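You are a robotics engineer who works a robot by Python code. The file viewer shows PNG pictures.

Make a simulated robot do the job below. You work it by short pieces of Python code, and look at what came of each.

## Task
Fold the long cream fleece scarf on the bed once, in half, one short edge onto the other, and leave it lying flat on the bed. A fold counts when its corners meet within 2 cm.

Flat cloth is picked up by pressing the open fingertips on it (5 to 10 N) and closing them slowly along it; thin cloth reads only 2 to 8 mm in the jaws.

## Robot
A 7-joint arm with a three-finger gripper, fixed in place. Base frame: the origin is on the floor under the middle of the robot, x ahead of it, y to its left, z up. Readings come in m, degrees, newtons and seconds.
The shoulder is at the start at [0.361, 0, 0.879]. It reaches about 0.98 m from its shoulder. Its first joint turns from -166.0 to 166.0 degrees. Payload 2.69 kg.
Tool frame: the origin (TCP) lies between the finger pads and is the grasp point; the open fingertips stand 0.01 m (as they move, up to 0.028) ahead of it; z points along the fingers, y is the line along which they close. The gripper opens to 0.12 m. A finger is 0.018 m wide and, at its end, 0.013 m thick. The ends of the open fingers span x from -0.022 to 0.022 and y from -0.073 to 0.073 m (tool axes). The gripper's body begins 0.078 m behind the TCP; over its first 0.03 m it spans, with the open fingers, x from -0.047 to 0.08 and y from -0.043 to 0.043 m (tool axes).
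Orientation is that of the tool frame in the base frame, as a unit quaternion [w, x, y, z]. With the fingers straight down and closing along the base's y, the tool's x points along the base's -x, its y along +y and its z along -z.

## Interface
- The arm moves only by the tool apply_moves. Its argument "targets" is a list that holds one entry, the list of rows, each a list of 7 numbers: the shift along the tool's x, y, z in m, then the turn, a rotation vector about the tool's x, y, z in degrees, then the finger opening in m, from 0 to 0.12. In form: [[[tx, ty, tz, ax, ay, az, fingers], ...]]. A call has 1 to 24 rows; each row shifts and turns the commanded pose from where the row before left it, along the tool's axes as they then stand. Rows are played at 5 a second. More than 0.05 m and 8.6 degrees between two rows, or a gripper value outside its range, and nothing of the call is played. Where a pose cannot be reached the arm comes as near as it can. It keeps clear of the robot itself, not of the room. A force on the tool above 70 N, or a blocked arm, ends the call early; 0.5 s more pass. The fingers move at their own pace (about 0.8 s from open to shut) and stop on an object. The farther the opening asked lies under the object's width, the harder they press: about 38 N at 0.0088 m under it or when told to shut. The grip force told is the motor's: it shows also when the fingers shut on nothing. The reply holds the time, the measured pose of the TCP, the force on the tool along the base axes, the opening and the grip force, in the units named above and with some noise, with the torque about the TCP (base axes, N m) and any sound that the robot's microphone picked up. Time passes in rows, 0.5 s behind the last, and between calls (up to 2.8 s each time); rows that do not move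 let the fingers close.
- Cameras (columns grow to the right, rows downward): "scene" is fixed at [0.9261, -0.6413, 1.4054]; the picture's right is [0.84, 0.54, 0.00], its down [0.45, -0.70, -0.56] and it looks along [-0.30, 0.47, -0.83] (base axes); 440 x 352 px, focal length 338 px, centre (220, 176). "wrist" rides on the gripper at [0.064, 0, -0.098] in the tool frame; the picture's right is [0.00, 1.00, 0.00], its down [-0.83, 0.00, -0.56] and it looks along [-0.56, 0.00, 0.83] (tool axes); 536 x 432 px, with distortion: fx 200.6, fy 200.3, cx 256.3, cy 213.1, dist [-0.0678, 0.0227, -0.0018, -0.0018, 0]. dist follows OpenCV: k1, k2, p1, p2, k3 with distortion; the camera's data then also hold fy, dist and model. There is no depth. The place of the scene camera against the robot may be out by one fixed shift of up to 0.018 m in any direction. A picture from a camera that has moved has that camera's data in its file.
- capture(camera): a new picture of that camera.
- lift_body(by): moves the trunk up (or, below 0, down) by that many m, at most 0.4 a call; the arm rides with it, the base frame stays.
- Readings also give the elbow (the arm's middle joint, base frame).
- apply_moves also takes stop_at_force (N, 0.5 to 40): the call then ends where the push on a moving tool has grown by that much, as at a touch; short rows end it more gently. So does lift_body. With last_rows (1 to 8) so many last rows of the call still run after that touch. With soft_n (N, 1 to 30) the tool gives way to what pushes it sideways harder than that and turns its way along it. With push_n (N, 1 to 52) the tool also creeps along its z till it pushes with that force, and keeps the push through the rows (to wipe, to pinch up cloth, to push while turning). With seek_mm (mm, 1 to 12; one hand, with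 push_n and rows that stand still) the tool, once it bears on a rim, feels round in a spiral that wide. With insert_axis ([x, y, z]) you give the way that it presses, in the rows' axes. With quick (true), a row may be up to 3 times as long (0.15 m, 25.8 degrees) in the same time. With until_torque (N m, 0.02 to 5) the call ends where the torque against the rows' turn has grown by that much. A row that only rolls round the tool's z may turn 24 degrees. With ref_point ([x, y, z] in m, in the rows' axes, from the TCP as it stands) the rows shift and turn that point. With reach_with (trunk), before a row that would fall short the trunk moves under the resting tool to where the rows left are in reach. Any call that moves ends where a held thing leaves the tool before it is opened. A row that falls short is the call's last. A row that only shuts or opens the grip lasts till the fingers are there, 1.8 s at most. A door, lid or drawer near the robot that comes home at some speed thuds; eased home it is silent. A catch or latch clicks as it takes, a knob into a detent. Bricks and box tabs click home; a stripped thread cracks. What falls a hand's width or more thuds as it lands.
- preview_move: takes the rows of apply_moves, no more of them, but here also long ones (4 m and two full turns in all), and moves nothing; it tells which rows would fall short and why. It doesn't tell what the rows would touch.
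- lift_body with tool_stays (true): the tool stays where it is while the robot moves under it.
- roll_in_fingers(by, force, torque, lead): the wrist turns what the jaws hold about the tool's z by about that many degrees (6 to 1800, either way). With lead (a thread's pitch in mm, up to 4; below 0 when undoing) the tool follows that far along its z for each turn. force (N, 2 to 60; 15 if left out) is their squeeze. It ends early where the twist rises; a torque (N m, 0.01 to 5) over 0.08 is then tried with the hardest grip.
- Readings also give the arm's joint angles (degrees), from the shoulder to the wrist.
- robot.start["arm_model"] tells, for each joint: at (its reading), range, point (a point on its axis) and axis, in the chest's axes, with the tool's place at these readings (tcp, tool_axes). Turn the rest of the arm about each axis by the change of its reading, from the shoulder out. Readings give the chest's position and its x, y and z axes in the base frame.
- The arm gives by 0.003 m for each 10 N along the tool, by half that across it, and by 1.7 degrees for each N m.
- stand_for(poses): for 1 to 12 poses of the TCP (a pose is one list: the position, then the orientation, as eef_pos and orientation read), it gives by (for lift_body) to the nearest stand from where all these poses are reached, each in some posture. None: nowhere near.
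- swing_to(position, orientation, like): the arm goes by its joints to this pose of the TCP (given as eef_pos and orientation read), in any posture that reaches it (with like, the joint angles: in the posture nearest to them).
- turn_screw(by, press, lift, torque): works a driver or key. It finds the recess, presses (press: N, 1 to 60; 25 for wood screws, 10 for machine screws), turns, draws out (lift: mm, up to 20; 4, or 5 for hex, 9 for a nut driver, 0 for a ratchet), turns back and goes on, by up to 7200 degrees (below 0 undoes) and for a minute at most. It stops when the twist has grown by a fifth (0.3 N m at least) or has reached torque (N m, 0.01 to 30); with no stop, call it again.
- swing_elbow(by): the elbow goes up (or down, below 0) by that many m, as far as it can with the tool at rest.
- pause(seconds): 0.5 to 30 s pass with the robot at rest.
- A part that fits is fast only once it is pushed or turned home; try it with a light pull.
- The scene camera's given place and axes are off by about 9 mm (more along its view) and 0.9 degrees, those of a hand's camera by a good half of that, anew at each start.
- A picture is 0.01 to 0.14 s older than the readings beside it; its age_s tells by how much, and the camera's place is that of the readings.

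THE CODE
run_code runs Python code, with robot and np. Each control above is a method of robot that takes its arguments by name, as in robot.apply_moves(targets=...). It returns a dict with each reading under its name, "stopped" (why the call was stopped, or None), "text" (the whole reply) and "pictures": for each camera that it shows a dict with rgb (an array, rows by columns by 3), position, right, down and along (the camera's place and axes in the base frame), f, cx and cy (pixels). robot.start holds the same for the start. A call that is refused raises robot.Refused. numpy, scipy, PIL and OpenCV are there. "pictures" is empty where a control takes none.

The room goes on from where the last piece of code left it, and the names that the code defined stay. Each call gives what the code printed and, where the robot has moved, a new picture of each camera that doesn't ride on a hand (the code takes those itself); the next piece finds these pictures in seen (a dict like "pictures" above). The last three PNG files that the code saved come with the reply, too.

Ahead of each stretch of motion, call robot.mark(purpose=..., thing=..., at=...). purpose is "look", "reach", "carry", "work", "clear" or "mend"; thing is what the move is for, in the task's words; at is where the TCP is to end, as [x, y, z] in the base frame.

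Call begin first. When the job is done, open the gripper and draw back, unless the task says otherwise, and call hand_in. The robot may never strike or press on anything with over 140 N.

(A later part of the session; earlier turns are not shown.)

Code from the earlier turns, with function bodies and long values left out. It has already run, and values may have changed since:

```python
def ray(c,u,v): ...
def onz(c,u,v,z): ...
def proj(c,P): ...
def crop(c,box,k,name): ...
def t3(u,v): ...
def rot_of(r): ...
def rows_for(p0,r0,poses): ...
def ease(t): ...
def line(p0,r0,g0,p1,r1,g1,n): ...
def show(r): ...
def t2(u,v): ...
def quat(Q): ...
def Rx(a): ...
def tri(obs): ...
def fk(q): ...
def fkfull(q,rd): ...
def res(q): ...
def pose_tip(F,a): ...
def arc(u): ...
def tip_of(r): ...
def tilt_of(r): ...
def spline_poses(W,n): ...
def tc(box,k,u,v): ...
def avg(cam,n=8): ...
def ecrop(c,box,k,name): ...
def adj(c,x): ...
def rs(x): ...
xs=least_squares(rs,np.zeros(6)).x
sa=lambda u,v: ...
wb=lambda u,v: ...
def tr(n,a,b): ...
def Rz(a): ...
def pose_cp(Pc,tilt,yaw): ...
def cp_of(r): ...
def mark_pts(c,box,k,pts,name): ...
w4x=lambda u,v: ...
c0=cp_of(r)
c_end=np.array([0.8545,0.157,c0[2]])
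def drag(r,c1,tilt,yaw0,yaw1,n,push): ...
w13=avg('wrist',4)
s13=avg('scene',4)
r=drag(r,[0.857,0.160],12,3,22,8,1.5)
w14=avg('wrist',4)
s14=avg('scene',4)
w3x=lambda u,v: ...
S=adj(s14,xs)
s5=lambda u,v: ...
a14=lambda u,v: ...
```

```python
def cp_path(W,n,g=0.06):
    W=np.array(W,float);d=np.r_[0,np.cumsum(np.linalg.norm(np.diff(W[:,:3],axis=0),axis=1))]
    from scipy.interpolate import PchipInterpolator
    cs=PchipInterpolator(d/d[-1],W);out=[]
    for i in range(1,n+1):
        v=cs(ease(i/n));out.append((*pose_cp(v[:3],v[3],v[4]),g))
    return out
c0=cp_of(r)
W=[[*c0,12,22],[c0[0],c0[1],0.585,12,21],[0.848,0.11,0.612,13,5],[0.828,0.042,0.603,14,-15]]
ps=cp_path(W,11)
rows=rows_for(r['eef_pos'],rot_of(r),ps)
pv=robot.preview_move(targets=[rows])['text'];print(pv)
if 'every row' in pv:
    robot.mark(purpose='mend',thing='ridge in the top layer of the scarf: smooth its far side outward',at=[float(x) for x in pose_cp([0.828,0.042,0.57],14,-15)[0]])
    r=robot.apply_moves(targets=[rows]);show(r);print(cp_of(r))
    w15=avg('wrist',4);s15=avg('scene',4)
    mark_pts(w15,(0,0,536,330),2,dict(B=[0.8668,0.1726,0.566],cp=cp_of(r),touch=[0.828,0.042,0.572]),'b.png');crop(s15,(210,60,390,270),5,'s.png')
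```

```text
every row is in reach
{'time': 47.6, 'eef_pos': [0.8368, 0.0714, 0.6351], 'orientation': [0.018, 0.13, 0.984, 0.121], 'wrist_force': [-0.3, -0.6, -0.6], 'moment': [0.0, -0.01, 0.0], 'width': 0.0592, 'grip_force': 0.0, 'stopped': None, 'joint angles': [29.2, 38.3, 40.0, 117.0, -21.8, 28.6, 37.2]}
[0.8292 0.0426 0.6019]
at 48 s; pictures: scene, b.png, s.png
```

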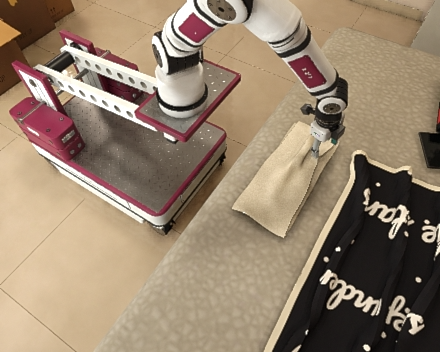

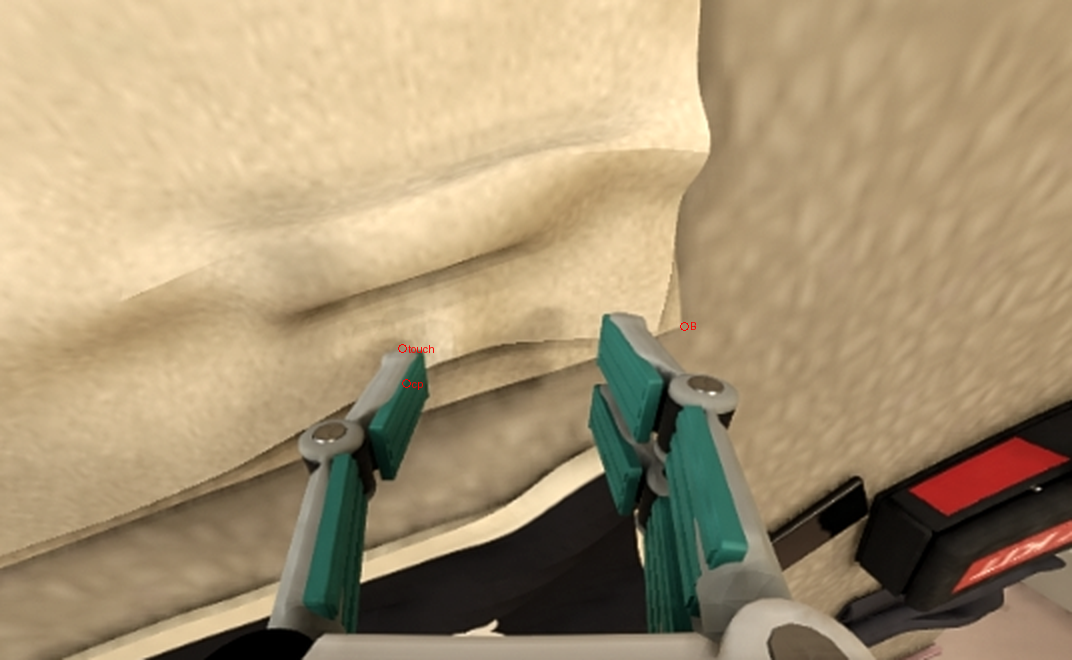

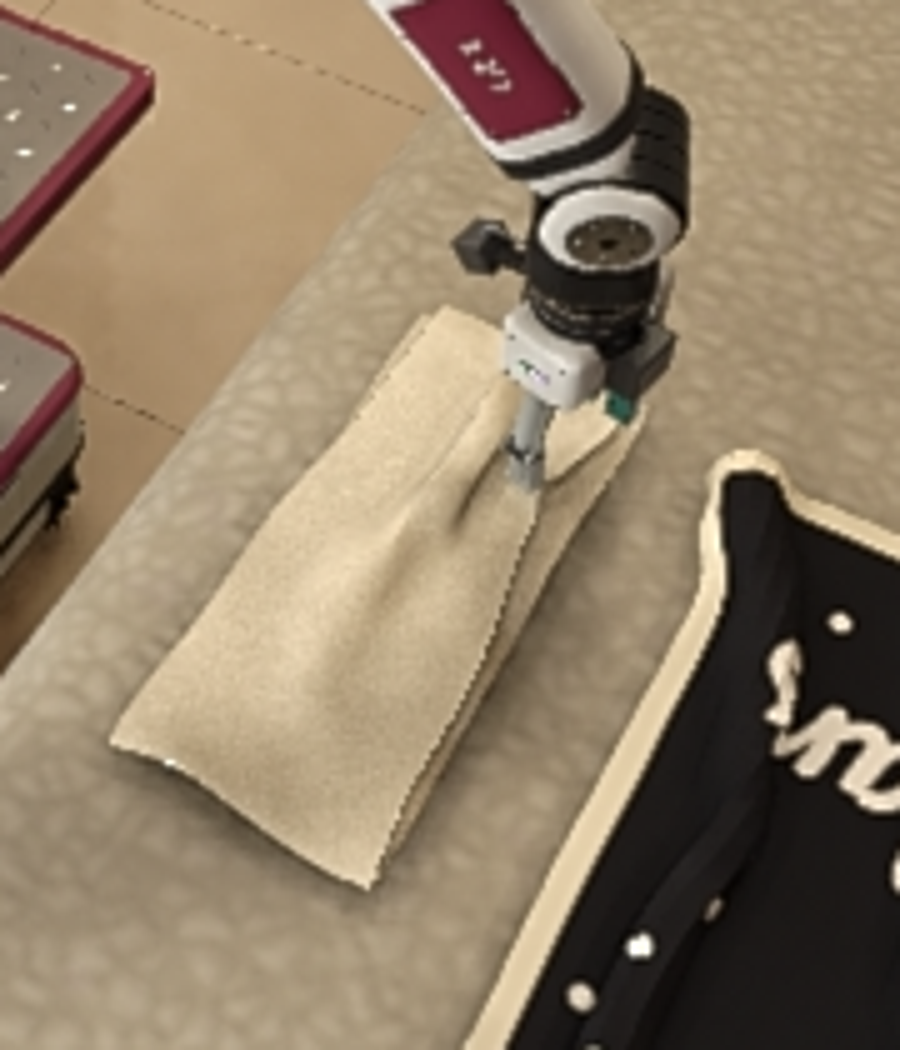

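```python
zs=[0.595,0.588,0.582,0.578,0.575,0.573,0.571,0.569,0.567,0.565]
ps=[(*pose_cp([0.828-0.002*min(1,(i+1)/2),0.043+0.005*min(1,(i+1)/2),z],14,-15),0.06) for i,z in enumerate(zs)]
r=robot.apply_moves(targets=[rows_for(r['eef_pos'],rot_of(r),ps)],stop_at_force=1.5);show(r);print(cp_of(r))
if r['stopped'] and cp_of(r)[2]<0.575:
    c0=cp_of(r)
    r=drag(r,[c0[0]+0.026,c0[1]+0.002],14,-15,-15,8,1.5);show(r);print(cp_of(r))
w16=avg('wrist',4);s16=avg('scene',4)
mark_pts(w16,(0,0,536,330),2,dict(B=[0.8668,0.1726,0.566],cp=cp_of(r)),'b.png');crop(s16,(210,60,390,270),5,'s.png')
```

```text
{'time': 50.4, 'eef_pos': [0.8317, 0.0756, 0.6041], 'orientation': [0.017, 0.13, 0.984, 0.12], 'wrist_force': [-0.7, 0.2, 1.4], 'moment': [-0.04, 0.05, 0.0], 'width': 0.0592, 'grip_force': 0.0, 'stopped': "stopped in row 10: the force on the tool changed by as much as was asked; the commanded pose now lies on the row's line, as far along as the tool got", 'joint angles': [25.6, 41.1, 35.9, 117.9, -23.8, 24.1, 38.7]}
[0.824  0.0467 0.5709]
{'time': 52.5, 'eef_pos': [0.8587, 0.0787, 0.6031], 'orientation': [0.017, 0.132, 0.984, 0.119], 'wrist_force': [-1.3, 0.1, 1.9], 'moment': [-0.06, 0.07, -0.03], 'width': 0.0592, 'grip_force': 0.9, 'stopped': None, 'joint angles': [24.4, 43.3, 35.7, 112.8, -23.3, 27.2, 38.0]}
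[0.8509 0.0498 0.57  ]
at 53 s; pictures: scene, b.png, s.png
```

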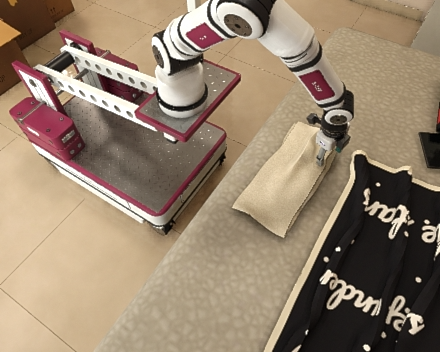

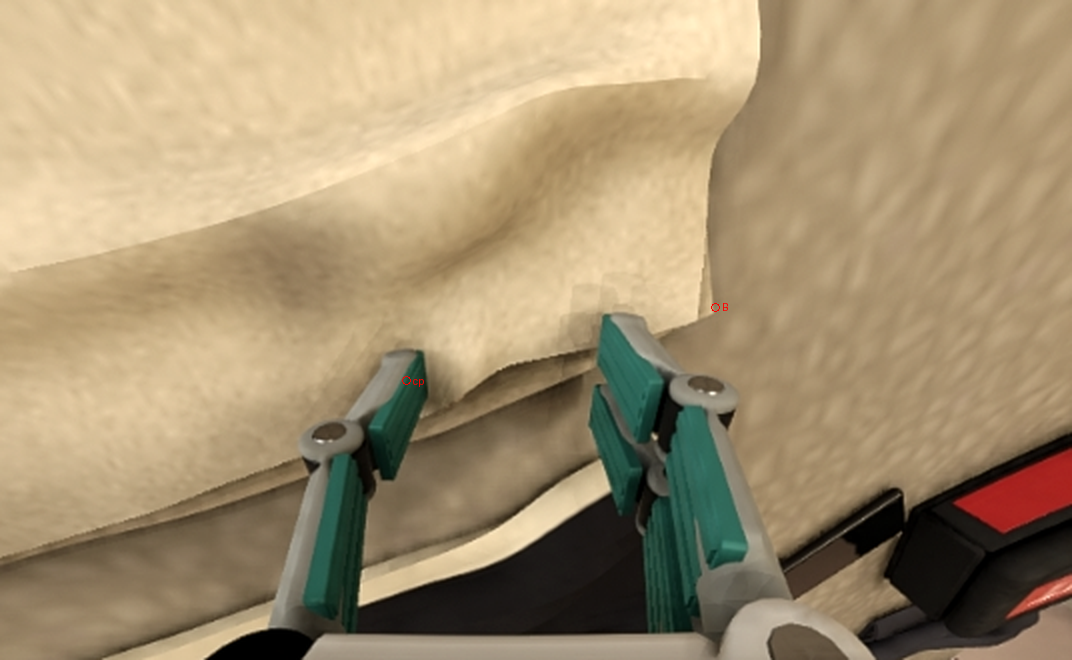

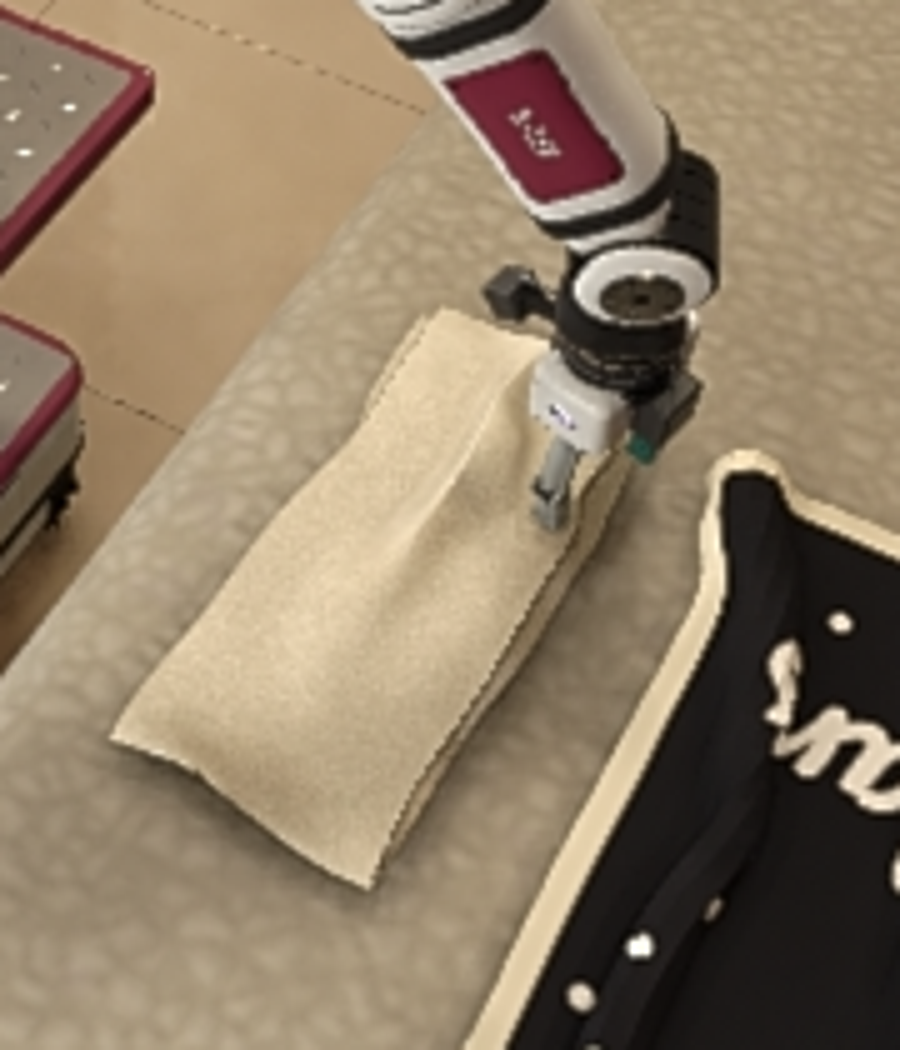

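```python
c0=cp_of(r)
W=[[*c0,14,-15],[c0[0],c0[1],0.59,14,-15],[0.83,0.09,0.65,2,-8],[0.80,0.185,0.695,-18,0]]
ps=cp_path(W,12)
ps=[(p,q,0.06+0.06*ease(max(0,(i-3)/8))) for i,(p,q,g) in enumerate(ps)]
rows=rows_for(r['eef_pos'],rot_of(r),ps)
pv=robot.preview_move(targets=[rows])['text'];print(pv)
if 'every row' in pv:
    robot.mark(purpose='clear',thing='folded cream fleece scarf',at=[float(x) for x in ps[-1][0]])
    r=robot.apply_moves(targets=[rows]);show(r)
    w17=avg('wrist',8);s17=avg('scene',8)
    crop(w17,(0,0,536,432),2,'w.png');ecrop(w17,(130,50,330,260),5,'b.png');ecrop(s17,(220,105,350,250),7,'s.png')
```

```text
every row is in reach
{'time': 56.1, 'eef_pos': [0.7996, 0.2258, 0.7079], 'orientation': [-0.001, -0.002, 0.988, -0.154], 'wrist_force': [0.1, 0.4, 0.1], 'moment': [0.0, -0.01, -0.01], 'width': 0.1172, 'grip_force': 0.0, 'stopped': None, 'joint angles': [-12.0, 35.7, 31.3, 100.3, -34.7, 65.4, 59.5]}
at 56 s; pictures: scene, w.png, b.png, s.png
```

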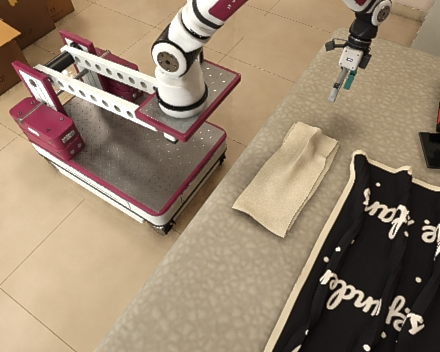

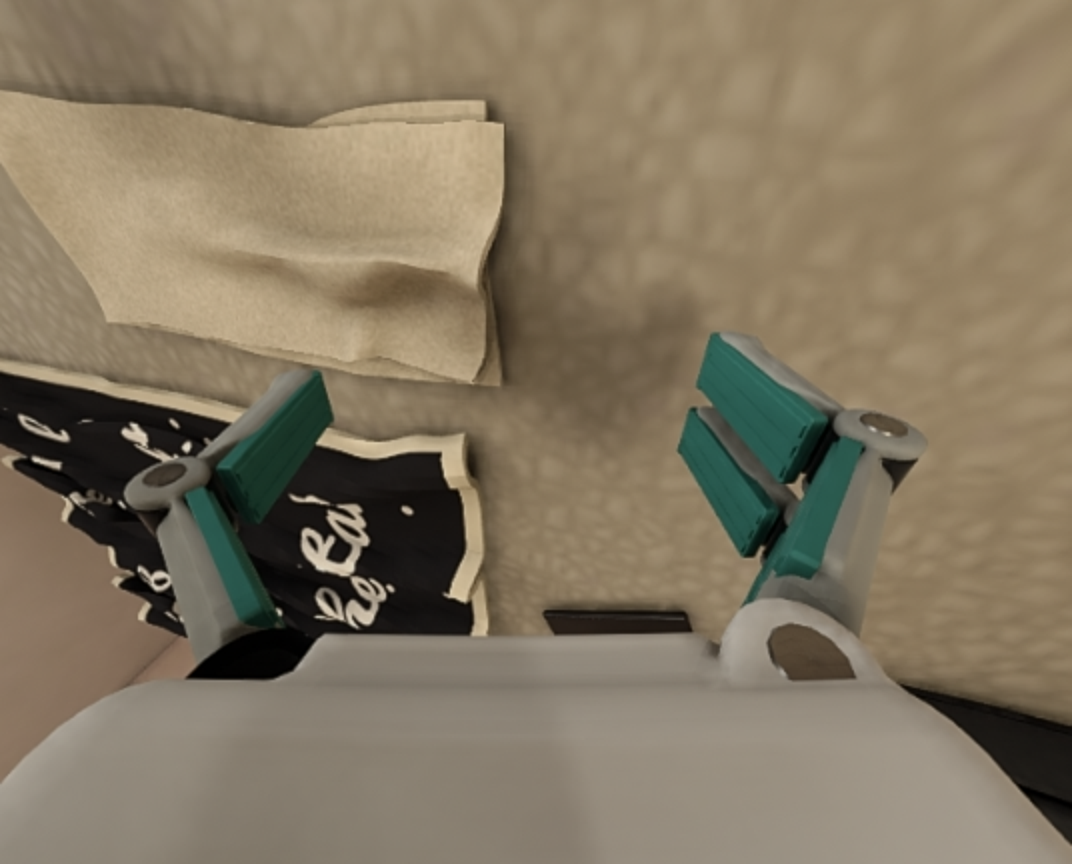

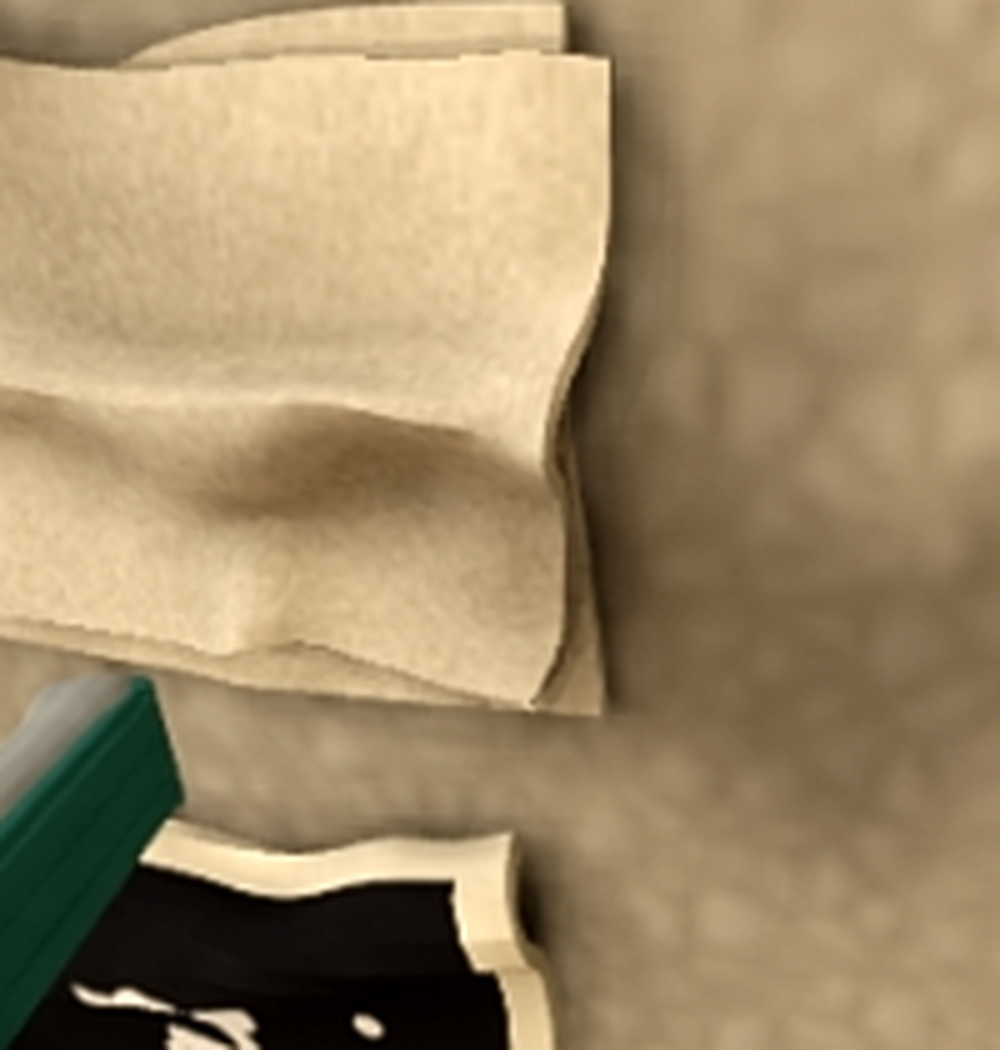

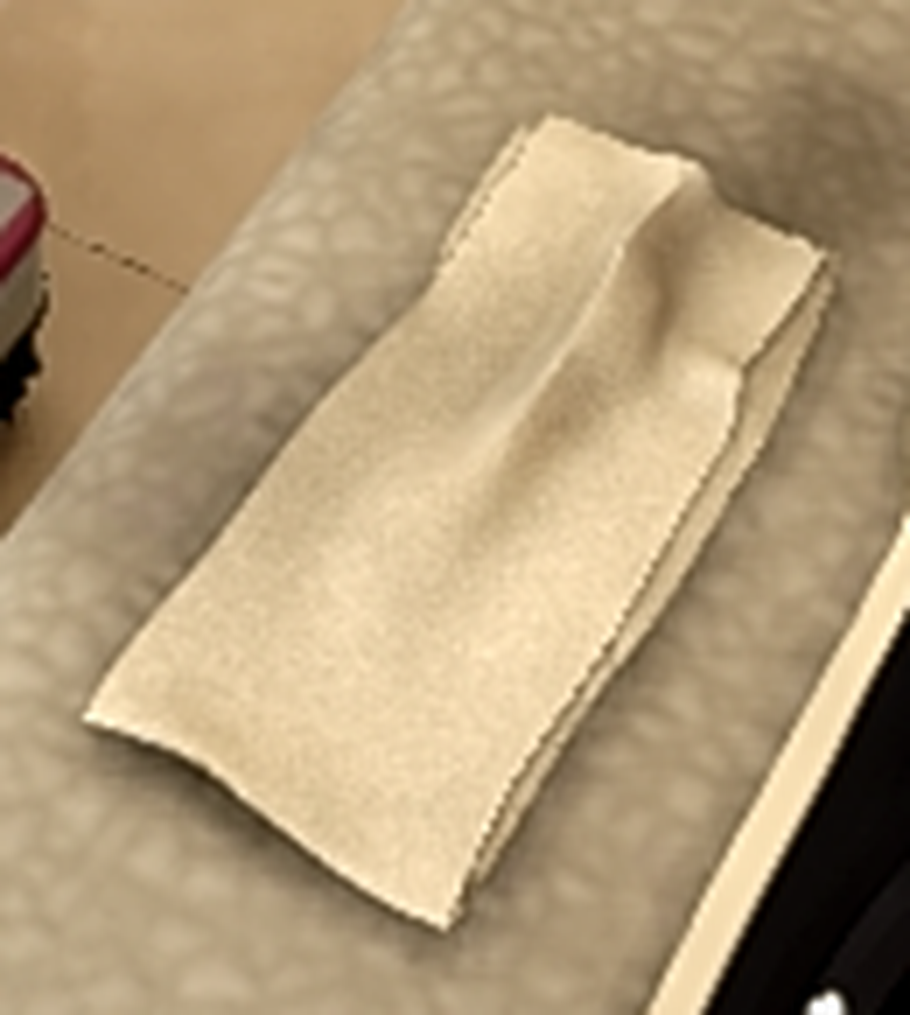

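```python
S=adj(s17,xs)
wq=lambda u,v:tc((130,50),5,u,v);sq=lambda u,v:tc((220,105),7,u,v)
A=onz(w17,*wq(565,5),0.566);C=onz(w17,*wq(610,58),0.570);B=onz(w17,*wq(603,714),0.566);D=onz(w17,*wq(531,708),0.570)
print('A',A,'C',C,np.linalg.norm(A-C));print('B',B,'D',D,np.linalg.norm(B-D))
for n,a,b in [('A',(522,126),(565,5)),('C',(548,115),(610,58)),('B',(838,262),(603,714)),('D',(826,258),(531,708)),('ridge end',(690,160),(546,465)),('ridge mid',(625,240),(315,403)),('side bump',(740,370),(265,648))]:
    P=tri([(S,sq(*a)),(w17,wq(*b))]);print(n,P,np.round(proj(w17,P)-wq(*b),1))
ecrop(w17,(0,30,270,215),4,'b.png');ecrop(s17,(285,112,345,170),15,'a.png')
```

```text
A [0.7081 0.165  0.566 ] C [0.7173 0.1758 0.57  ] 0.014753254334526263
B [0.867  0.1715 0.566 ] D [0.8665 0.1515 0.57  ] 0.02044242059761009
A [0.7072 0.1647 0.5655] [-0.1 -1. ]
C [0.716  0.1751 0.5686] [-0.2 -1.4]
B [0.8688 0.1695 0.5612] [-0.2 -0.6]
D [0.8633 0.1541 0.5759] [0. 0.]
ridge end [0.7909 0.166  0.5887] [-0.6 -2.6]
ridge mid [0.7833 0.1063 0.5857] [-0.4 -1.2]
side bump [0.8556 0.071  0.5776] [-0.2 -0.5]
at 56 s; pictures: b.png, a.png
```

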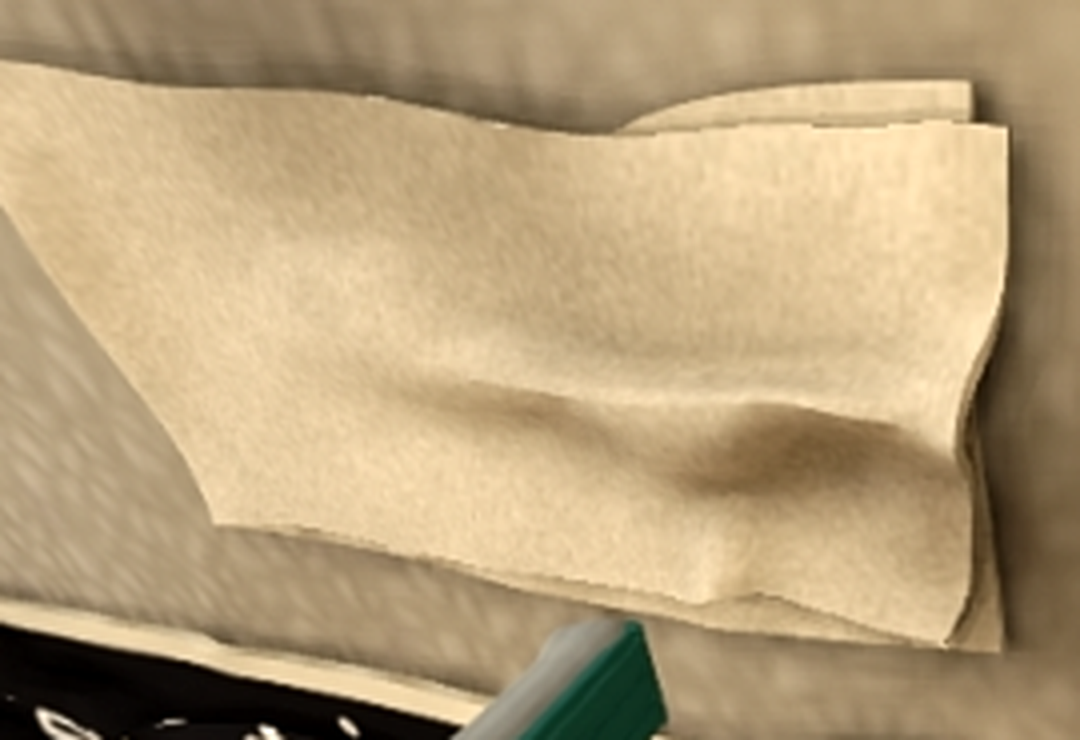

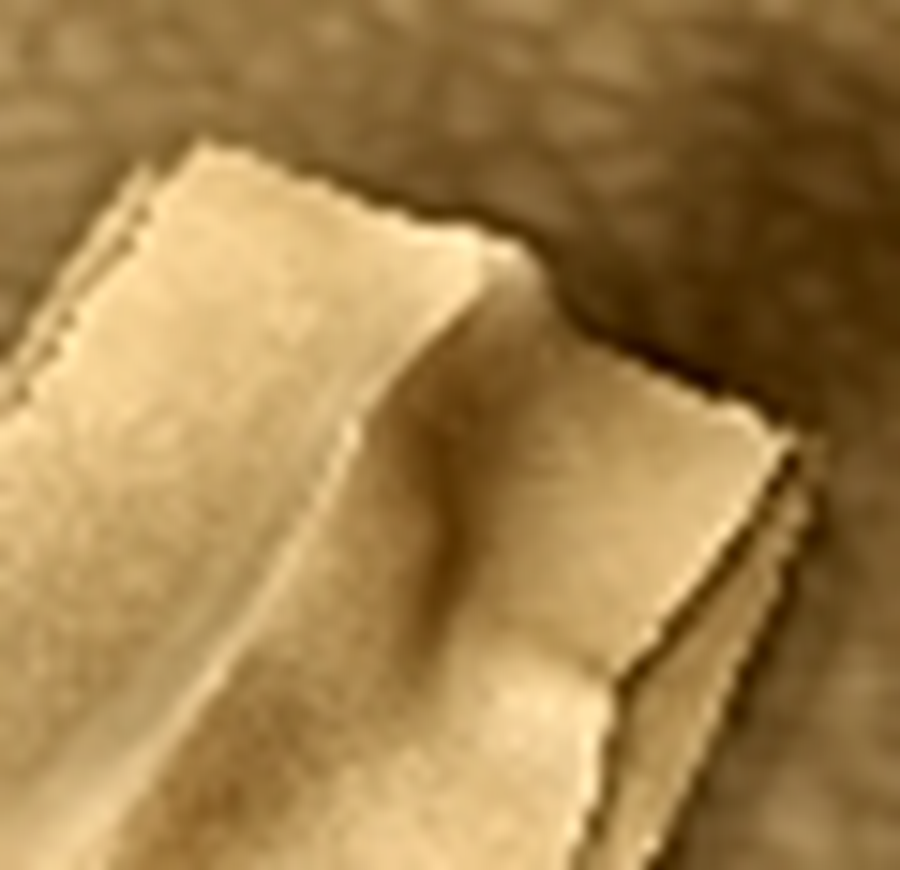

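```python
T1=np.array([0.851,0.133])
P,Q=pose_cp([T1[0],T1[1],0.592],12,0)
robot.mark(purpose='mend',thing='top far corner of the scarf: slide it onto the lower corner',at=[float(x) for x in pose_cp([0.857,0.155,0.57],12,0)[0]])
ps=line(r['eef_pos'],rot_of(r),0.12,P,Q,0.06,10)
z0=r['eef_pos'][2]
ps=[(np.array([p[0],p[1],z0+(P[2]-z0)*ease((i+1)/10)**1.6]),q,max(0.06,0.12-0.01*(i+1))) for i,(p,q,g) in enumerate(ps)]
rows=rows_for(r['eef_pos'],rot_of(r),ps)
pv=robot.preview_move(targets=[rows])['text'];print(pv)
assert 'every row' in pv
r=robot.apply_moves(targets=[rows]);print(cp_of(r))
zs=[0.586,0.581,0.577,0.574,0.572,0.570,0.568,0.566,0.564]
ps=[(*pose_cp([T1[0],T1[1],z],12,0),0.06) for z in zs]
r=robot.apply_moves(targets=[rows_for(r['eef_pos'],rot_of(r),ps)],stop_at_force=1.5);show(r);print(cp_of(r))
wa=avg('wrist',3);mark_pts(wa,(60,40,300,240),4,dict(B=B,D=D,cp=cp_of(r)),'a.png')
if r['stopped'] and cp_of(r)[2]<0.575:
    c0=cp_of(r)
    r=drag(r,[c0[0]+0.005,c0[1]+0.021],12,0,4,7,1.5);show(r);print(cp_of(r))
w18=avg('wrist',4);s18=avg('scene',4)
mark_pts(w18,(60,40,300,240),4,dict(B=B,cp=cp_of(r)),'b.png');ecrop(s18,(220,105,350,250),7,'s.png')
```

```text
every row is in reach
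[0.8517 0.134  0.5931]
{'time': 61.4, 'eef_pos': [0.8507, 0.1646, 0.6029], 'orientation': [0.003, 0.002, 0.995, 0.102], 'wrist_force': [0.6, -0.4, 1.4], 'moment': [-0.03, -0.02, 0.02], 'width': 0.0604, 'grip_force': 0.0, 'stopped': "stopped in row 8: the force on the tool changed by as much as was asked; the commanded pose now lies on the row's line, as far along as the tool got", 'joint angles': [14.5, 45.6, 37.7, 108.9, -28.4, 32.1, 37.5]}
[0.8507 0.1334 0.5709]
{'time': 63.2, 'eef_pos': [0.8528, 0.1844, 0.6041], 'orientation': [-0.005, -0.033, 0.994, 0.1], 'wrist_force': [0.2, -1.0, 0.5], 'moment': [-0.05, 0.01, -0.08], 'width': 0.0604, 'grip_force': 0.0, 'stopped': None, 'joint angles': [12.3, 47.1, 38.6, 106.0, -28.7, 34.9, 35.6]}
[0.8548 0.1532 0.5722]
at 63 s; pictures: scene, a.png, b.png, s.png
```

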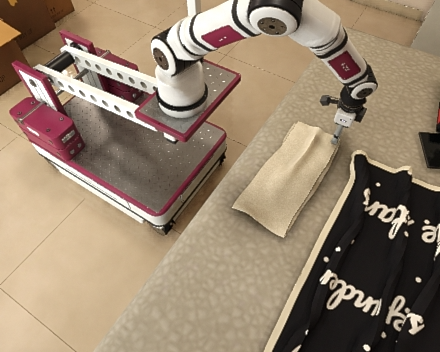

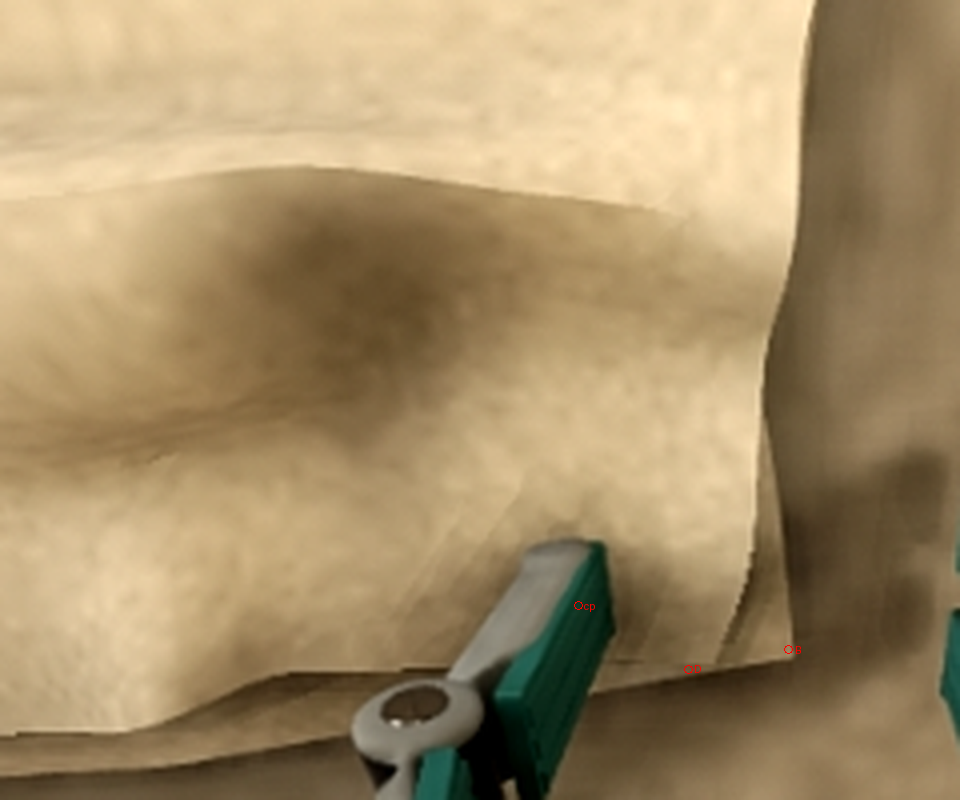

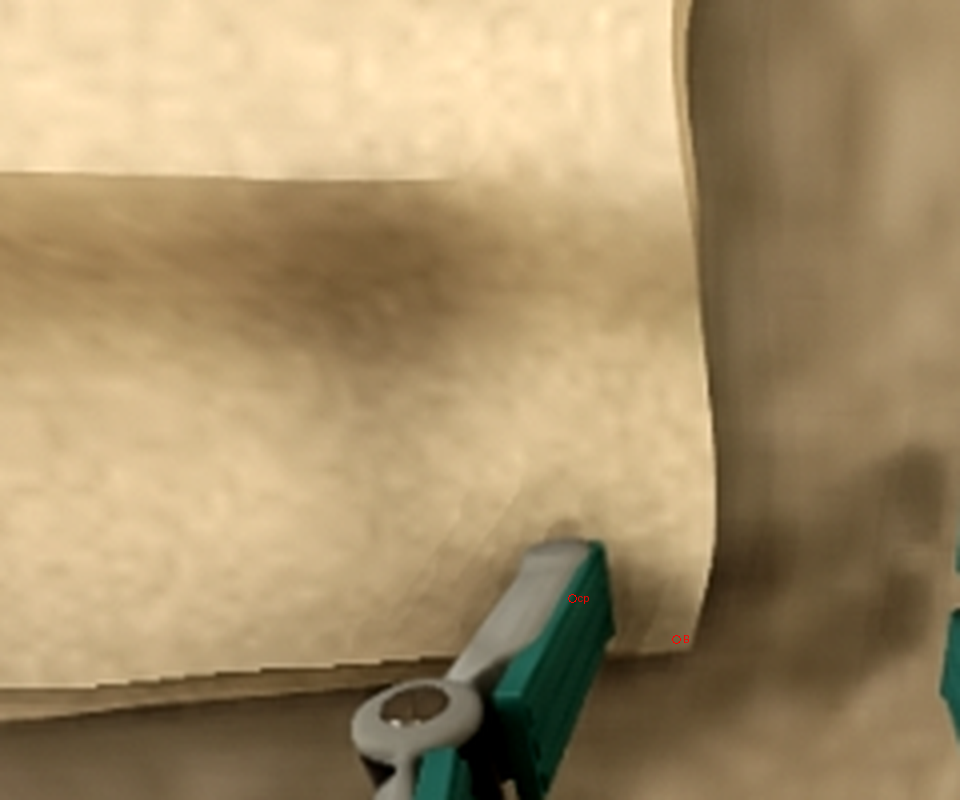

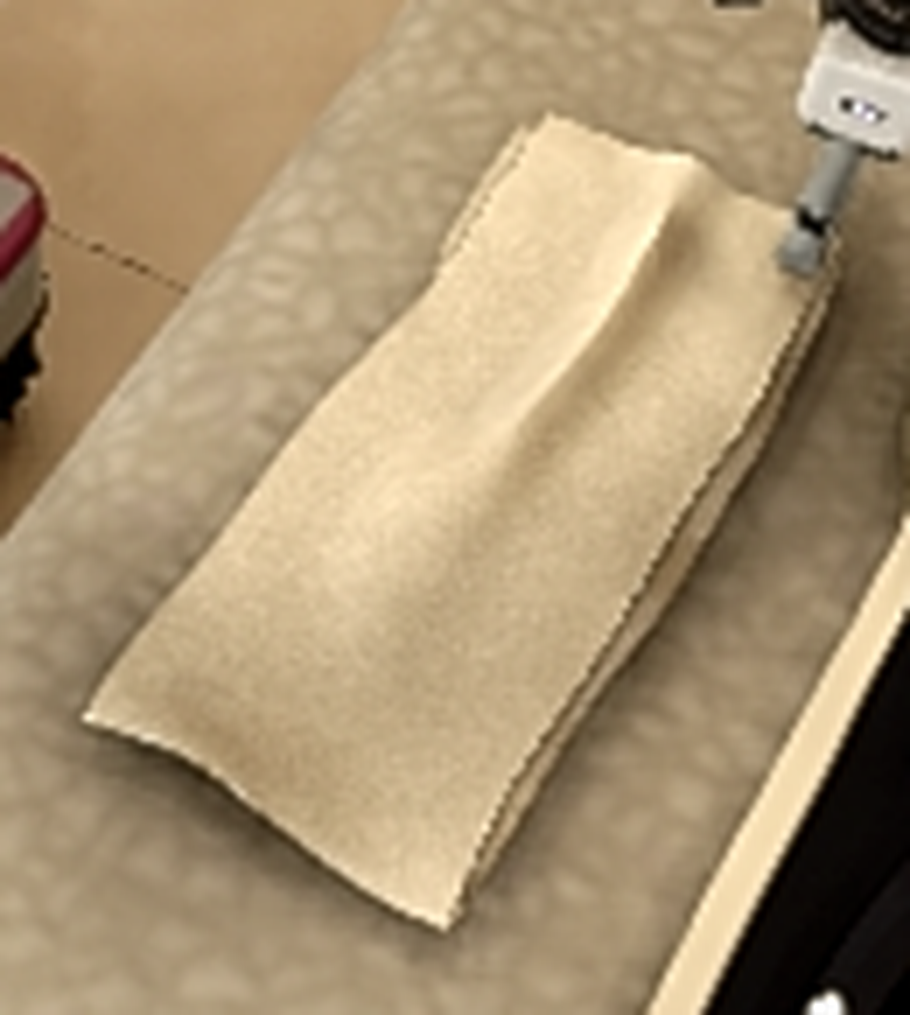

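```python
c0=cp_of(r);T2=np.array([0.734,0.128])
W=[[*c0,12,4],[c0[0],c0[1],0.588,12,4],[0.80,0.142,0.618,12,2],[T2[0],T2[1],0.596,12,0]]
ps=cp_path(W,12)
rows=rows_for(r['eef_pos'],rot_of(r),ps)
pv=robot.preview_move(targets=[rows])['text'];print(pv)
assert 'every row' in pv
robot.mark(purpose='mend',thing='ridge in the top layer of the scarf: smooth its near side outward',at=[float(x) for x in pose_cp([0.72,0.126,0.57],12,0)[0]])
r=robot.apply_moves(targets=[rows]);show(r);print(cp_of(r))
w19=avg('wrist',6);s19=avg('scene',6)
mark_pts(w19,(60,60,380,340),3,dict(A=A,C=C,B=B,cp=cp_of(r),touch=[*T2,0.57]),'b.png');ecrop(s19,(285,112,345,170),15,'a.png')
```

```text
every row is in reach
{'time': 65.9, 'eef_pos': [0.736, 0.159, 0.6252], 'orientation': [0.003, -0.003, 0.994, 0.106], 'wrist_force': [0.1, -0.1, 0.0], 'moment': [0.0, -0.01, 0.03], 'width': 0.0604, 'grip_force': 0.0, 'stopped': None, 'joint angles': [16.4, 32.5, 39.3, 130.4, -24.6, 20.9, 40.1]}
[0.7364 0.1281 0.593 ]
at 66 s; pictures: scene, b.png, a.png
```

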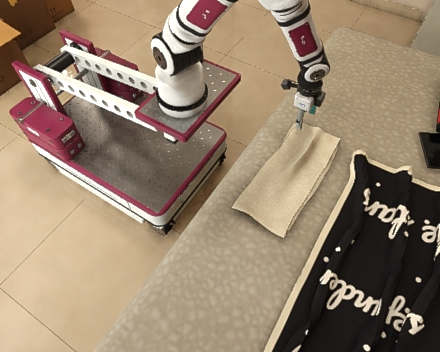

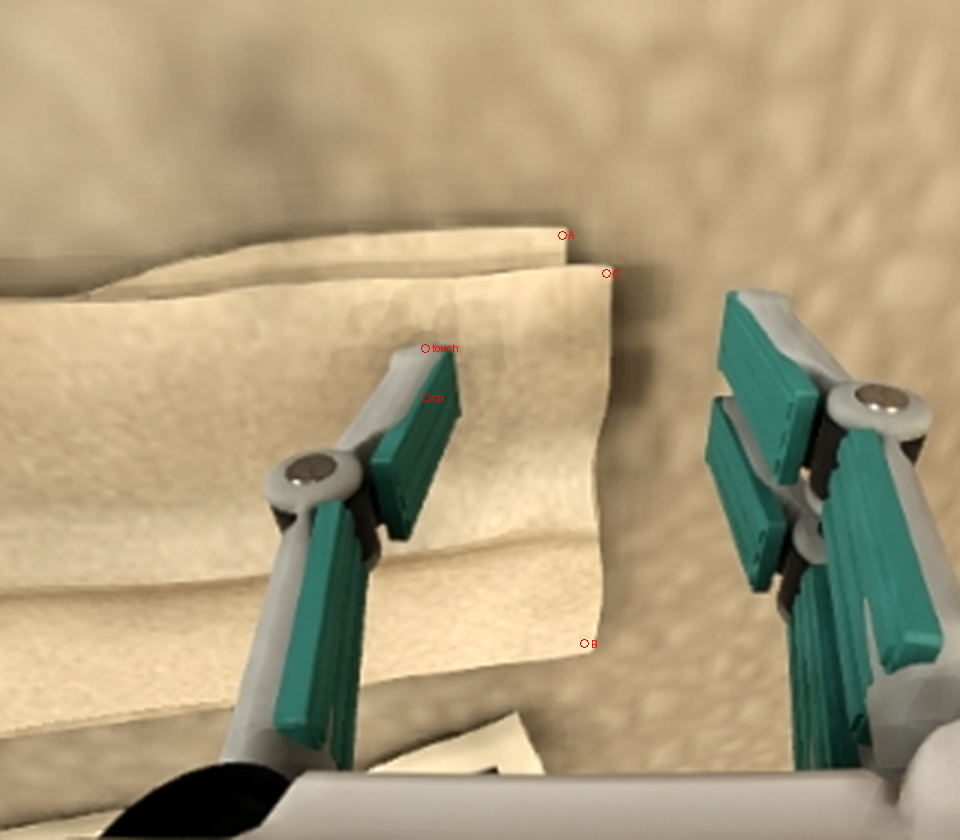

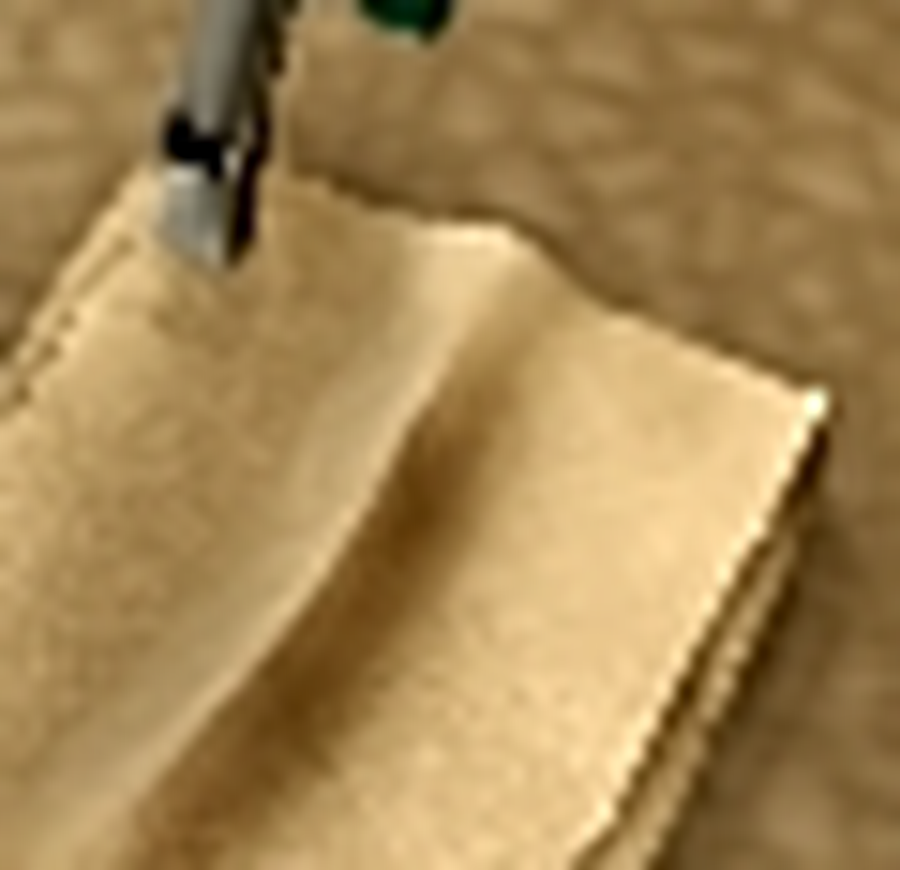

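```python
zs=[0.586,0.581,0.577,0.574,0.572,0.570,0.568,0.566,0.564]
ps=[(*pose_cp([T2[0],T2[1],z],12,0),0.06) for z in zs]
r=robot.apply_moves(targets=[rows_for(r['eef_pos'],rot_of(r),ps)],stop_at_force=1.5);show(r);print(cp_of(r))
if r['stopped'] and cp_of(r)[2]<0.575:
    c0=cp_of(r)
    r=drag(r,[c0[0]-0.013,c0[1]-0.004],12,0,0,5,1.5);show(r);print(cp_of(r))
w20=avg('wrist',6);s20=avg('scene',6)
mark_pts(w20,(60,60,380,340),3,dict(A=A,C=C,B=B,cp=cp_of(r)),'b.png');ecrop(s20,(220,105,350,250),7,'s.png')
```

```text
{'time': 68.2, 'eef_pos': [0.7315, 0.1588, 0.6017], 'orientation': [-0.001, 0.003, 0.995, 0.102], 'wrist_force': [0.8, 1.0, 0.4], 'moment': [-0.01, -0.01, 0.05], 'width': 0.0598, 'grip_force': 0.0, 'stopped': "stopped in row 9: the force on the tool changed by as much as was asked; the commanded pose now lies on the row's line, as far along as the tool got", 'joint angles': [12.5, 34.8, 34.8, 130.9, -26.4, 17.6, 42.0]}
[0.7312 0.1276 0.5697]
{'time': 69.7, 'eef_pos': [0.7192, 0.1543, 0.6027], 'orientation': [0.0, 0.003, 0.995, 0.102], 'wrist_force': [1.7, 0.3, 0.8], 'moment': [-0.05, -0.03, 0.04], 'width': 0.0598, 'grip_force': 0.1, 'stopped': None, 'joint angles': [12.4, 33.7, 34.4, 133.3, -26.5, 15.9, 42.3]}
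[0.719  0.1231 0.5707]
at 70 s; pictures: scene, b.png, s.png
```

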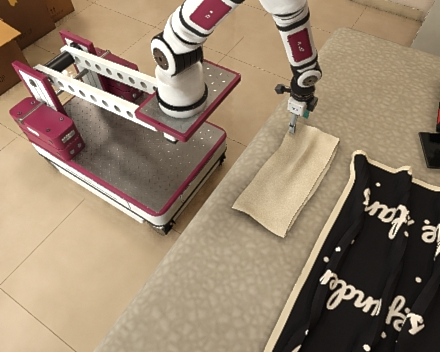

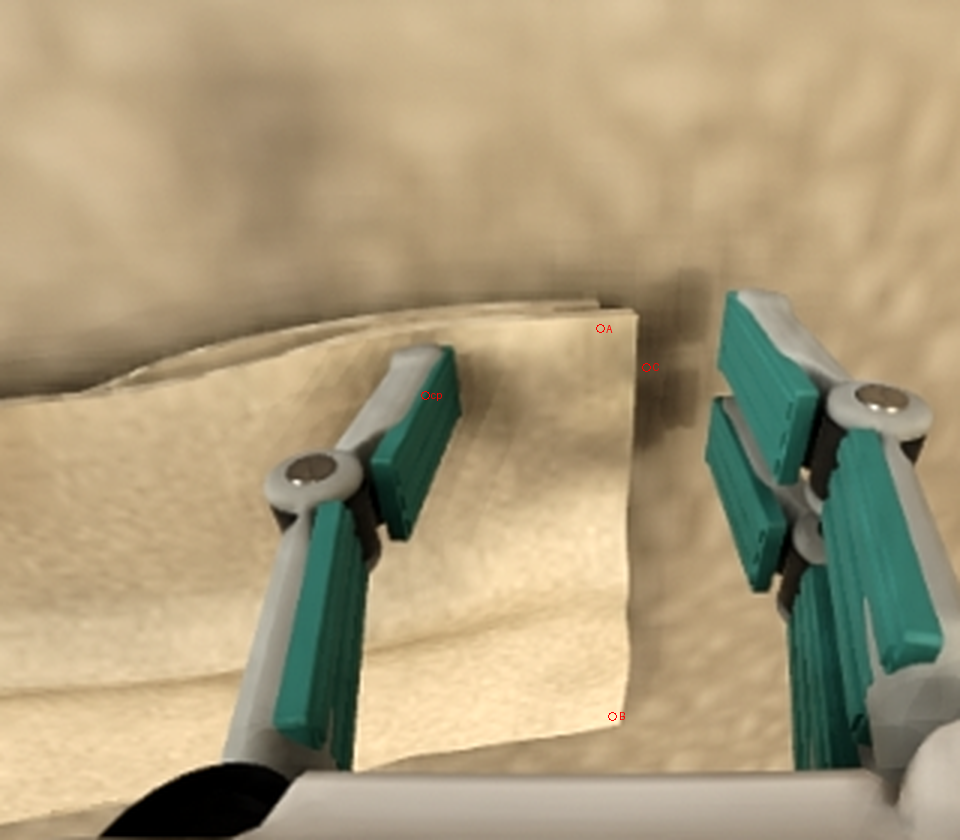

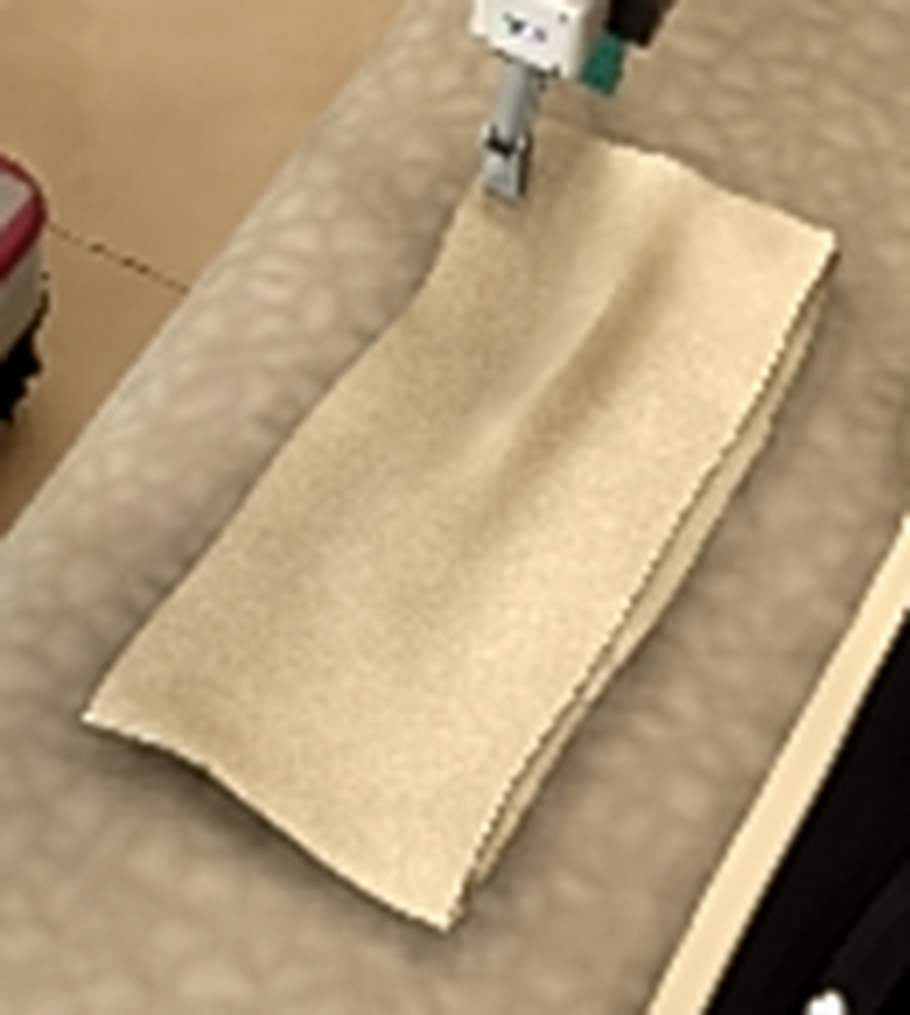

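```python
c0=cp_of(r)
W=[[*c0,12,0],[c0[0],c0[1],0.59,12,0],[0.745,0.16,0.65,0,0],[0.795,0.24,0.70,-24,0]]
ps=cp_path(W,13)
ps=[(p,q,0.06+0.06*ease(min(1,max(0,(i-3)/7)))) for i,(p,q,g) in enumerate(ps)]
rows=rows_for(r['eef_pos'],rot_of(r),ps)
pv=robot.preview_move(targets=[rows])['text'];print(pv)
assert 'every row' in pv
robot.mark(purpose='clear',thing='folded cream fleece scarf',at=[float(x) for x in ps[-1][0]])
r=robot.apply_moves(targets=[rows]);show(r)
w21=avg('wrist',8);s21=avg('scene',8)
crop(w21,(0,0,536,432),2,'w.png');ecrop(w21,(140,50,280,220),6,'b.png');ecrop(s21,(220,105,350,250),7,'s.png')
```

```text
every row is in reach
{'time': 73.3, 'eef_pos': [0.796, 0.2836, 0.7086], 'orientation': [-0.001, 0.002, 0.979, -0.205], 'wrist_force': [0.2, 0.6, -0.4], 'moment': [0.02, -0.02, -0.03], 'width': 0.1199, 'grip_force': 0.0, 'stopped': None, 'joint angles': [-23.1, 41.5, 27.7, 90.0, -34.9, 74.9, 63.7]}
at 73 s; pictures: scene, w.png, b.png, s.png
```

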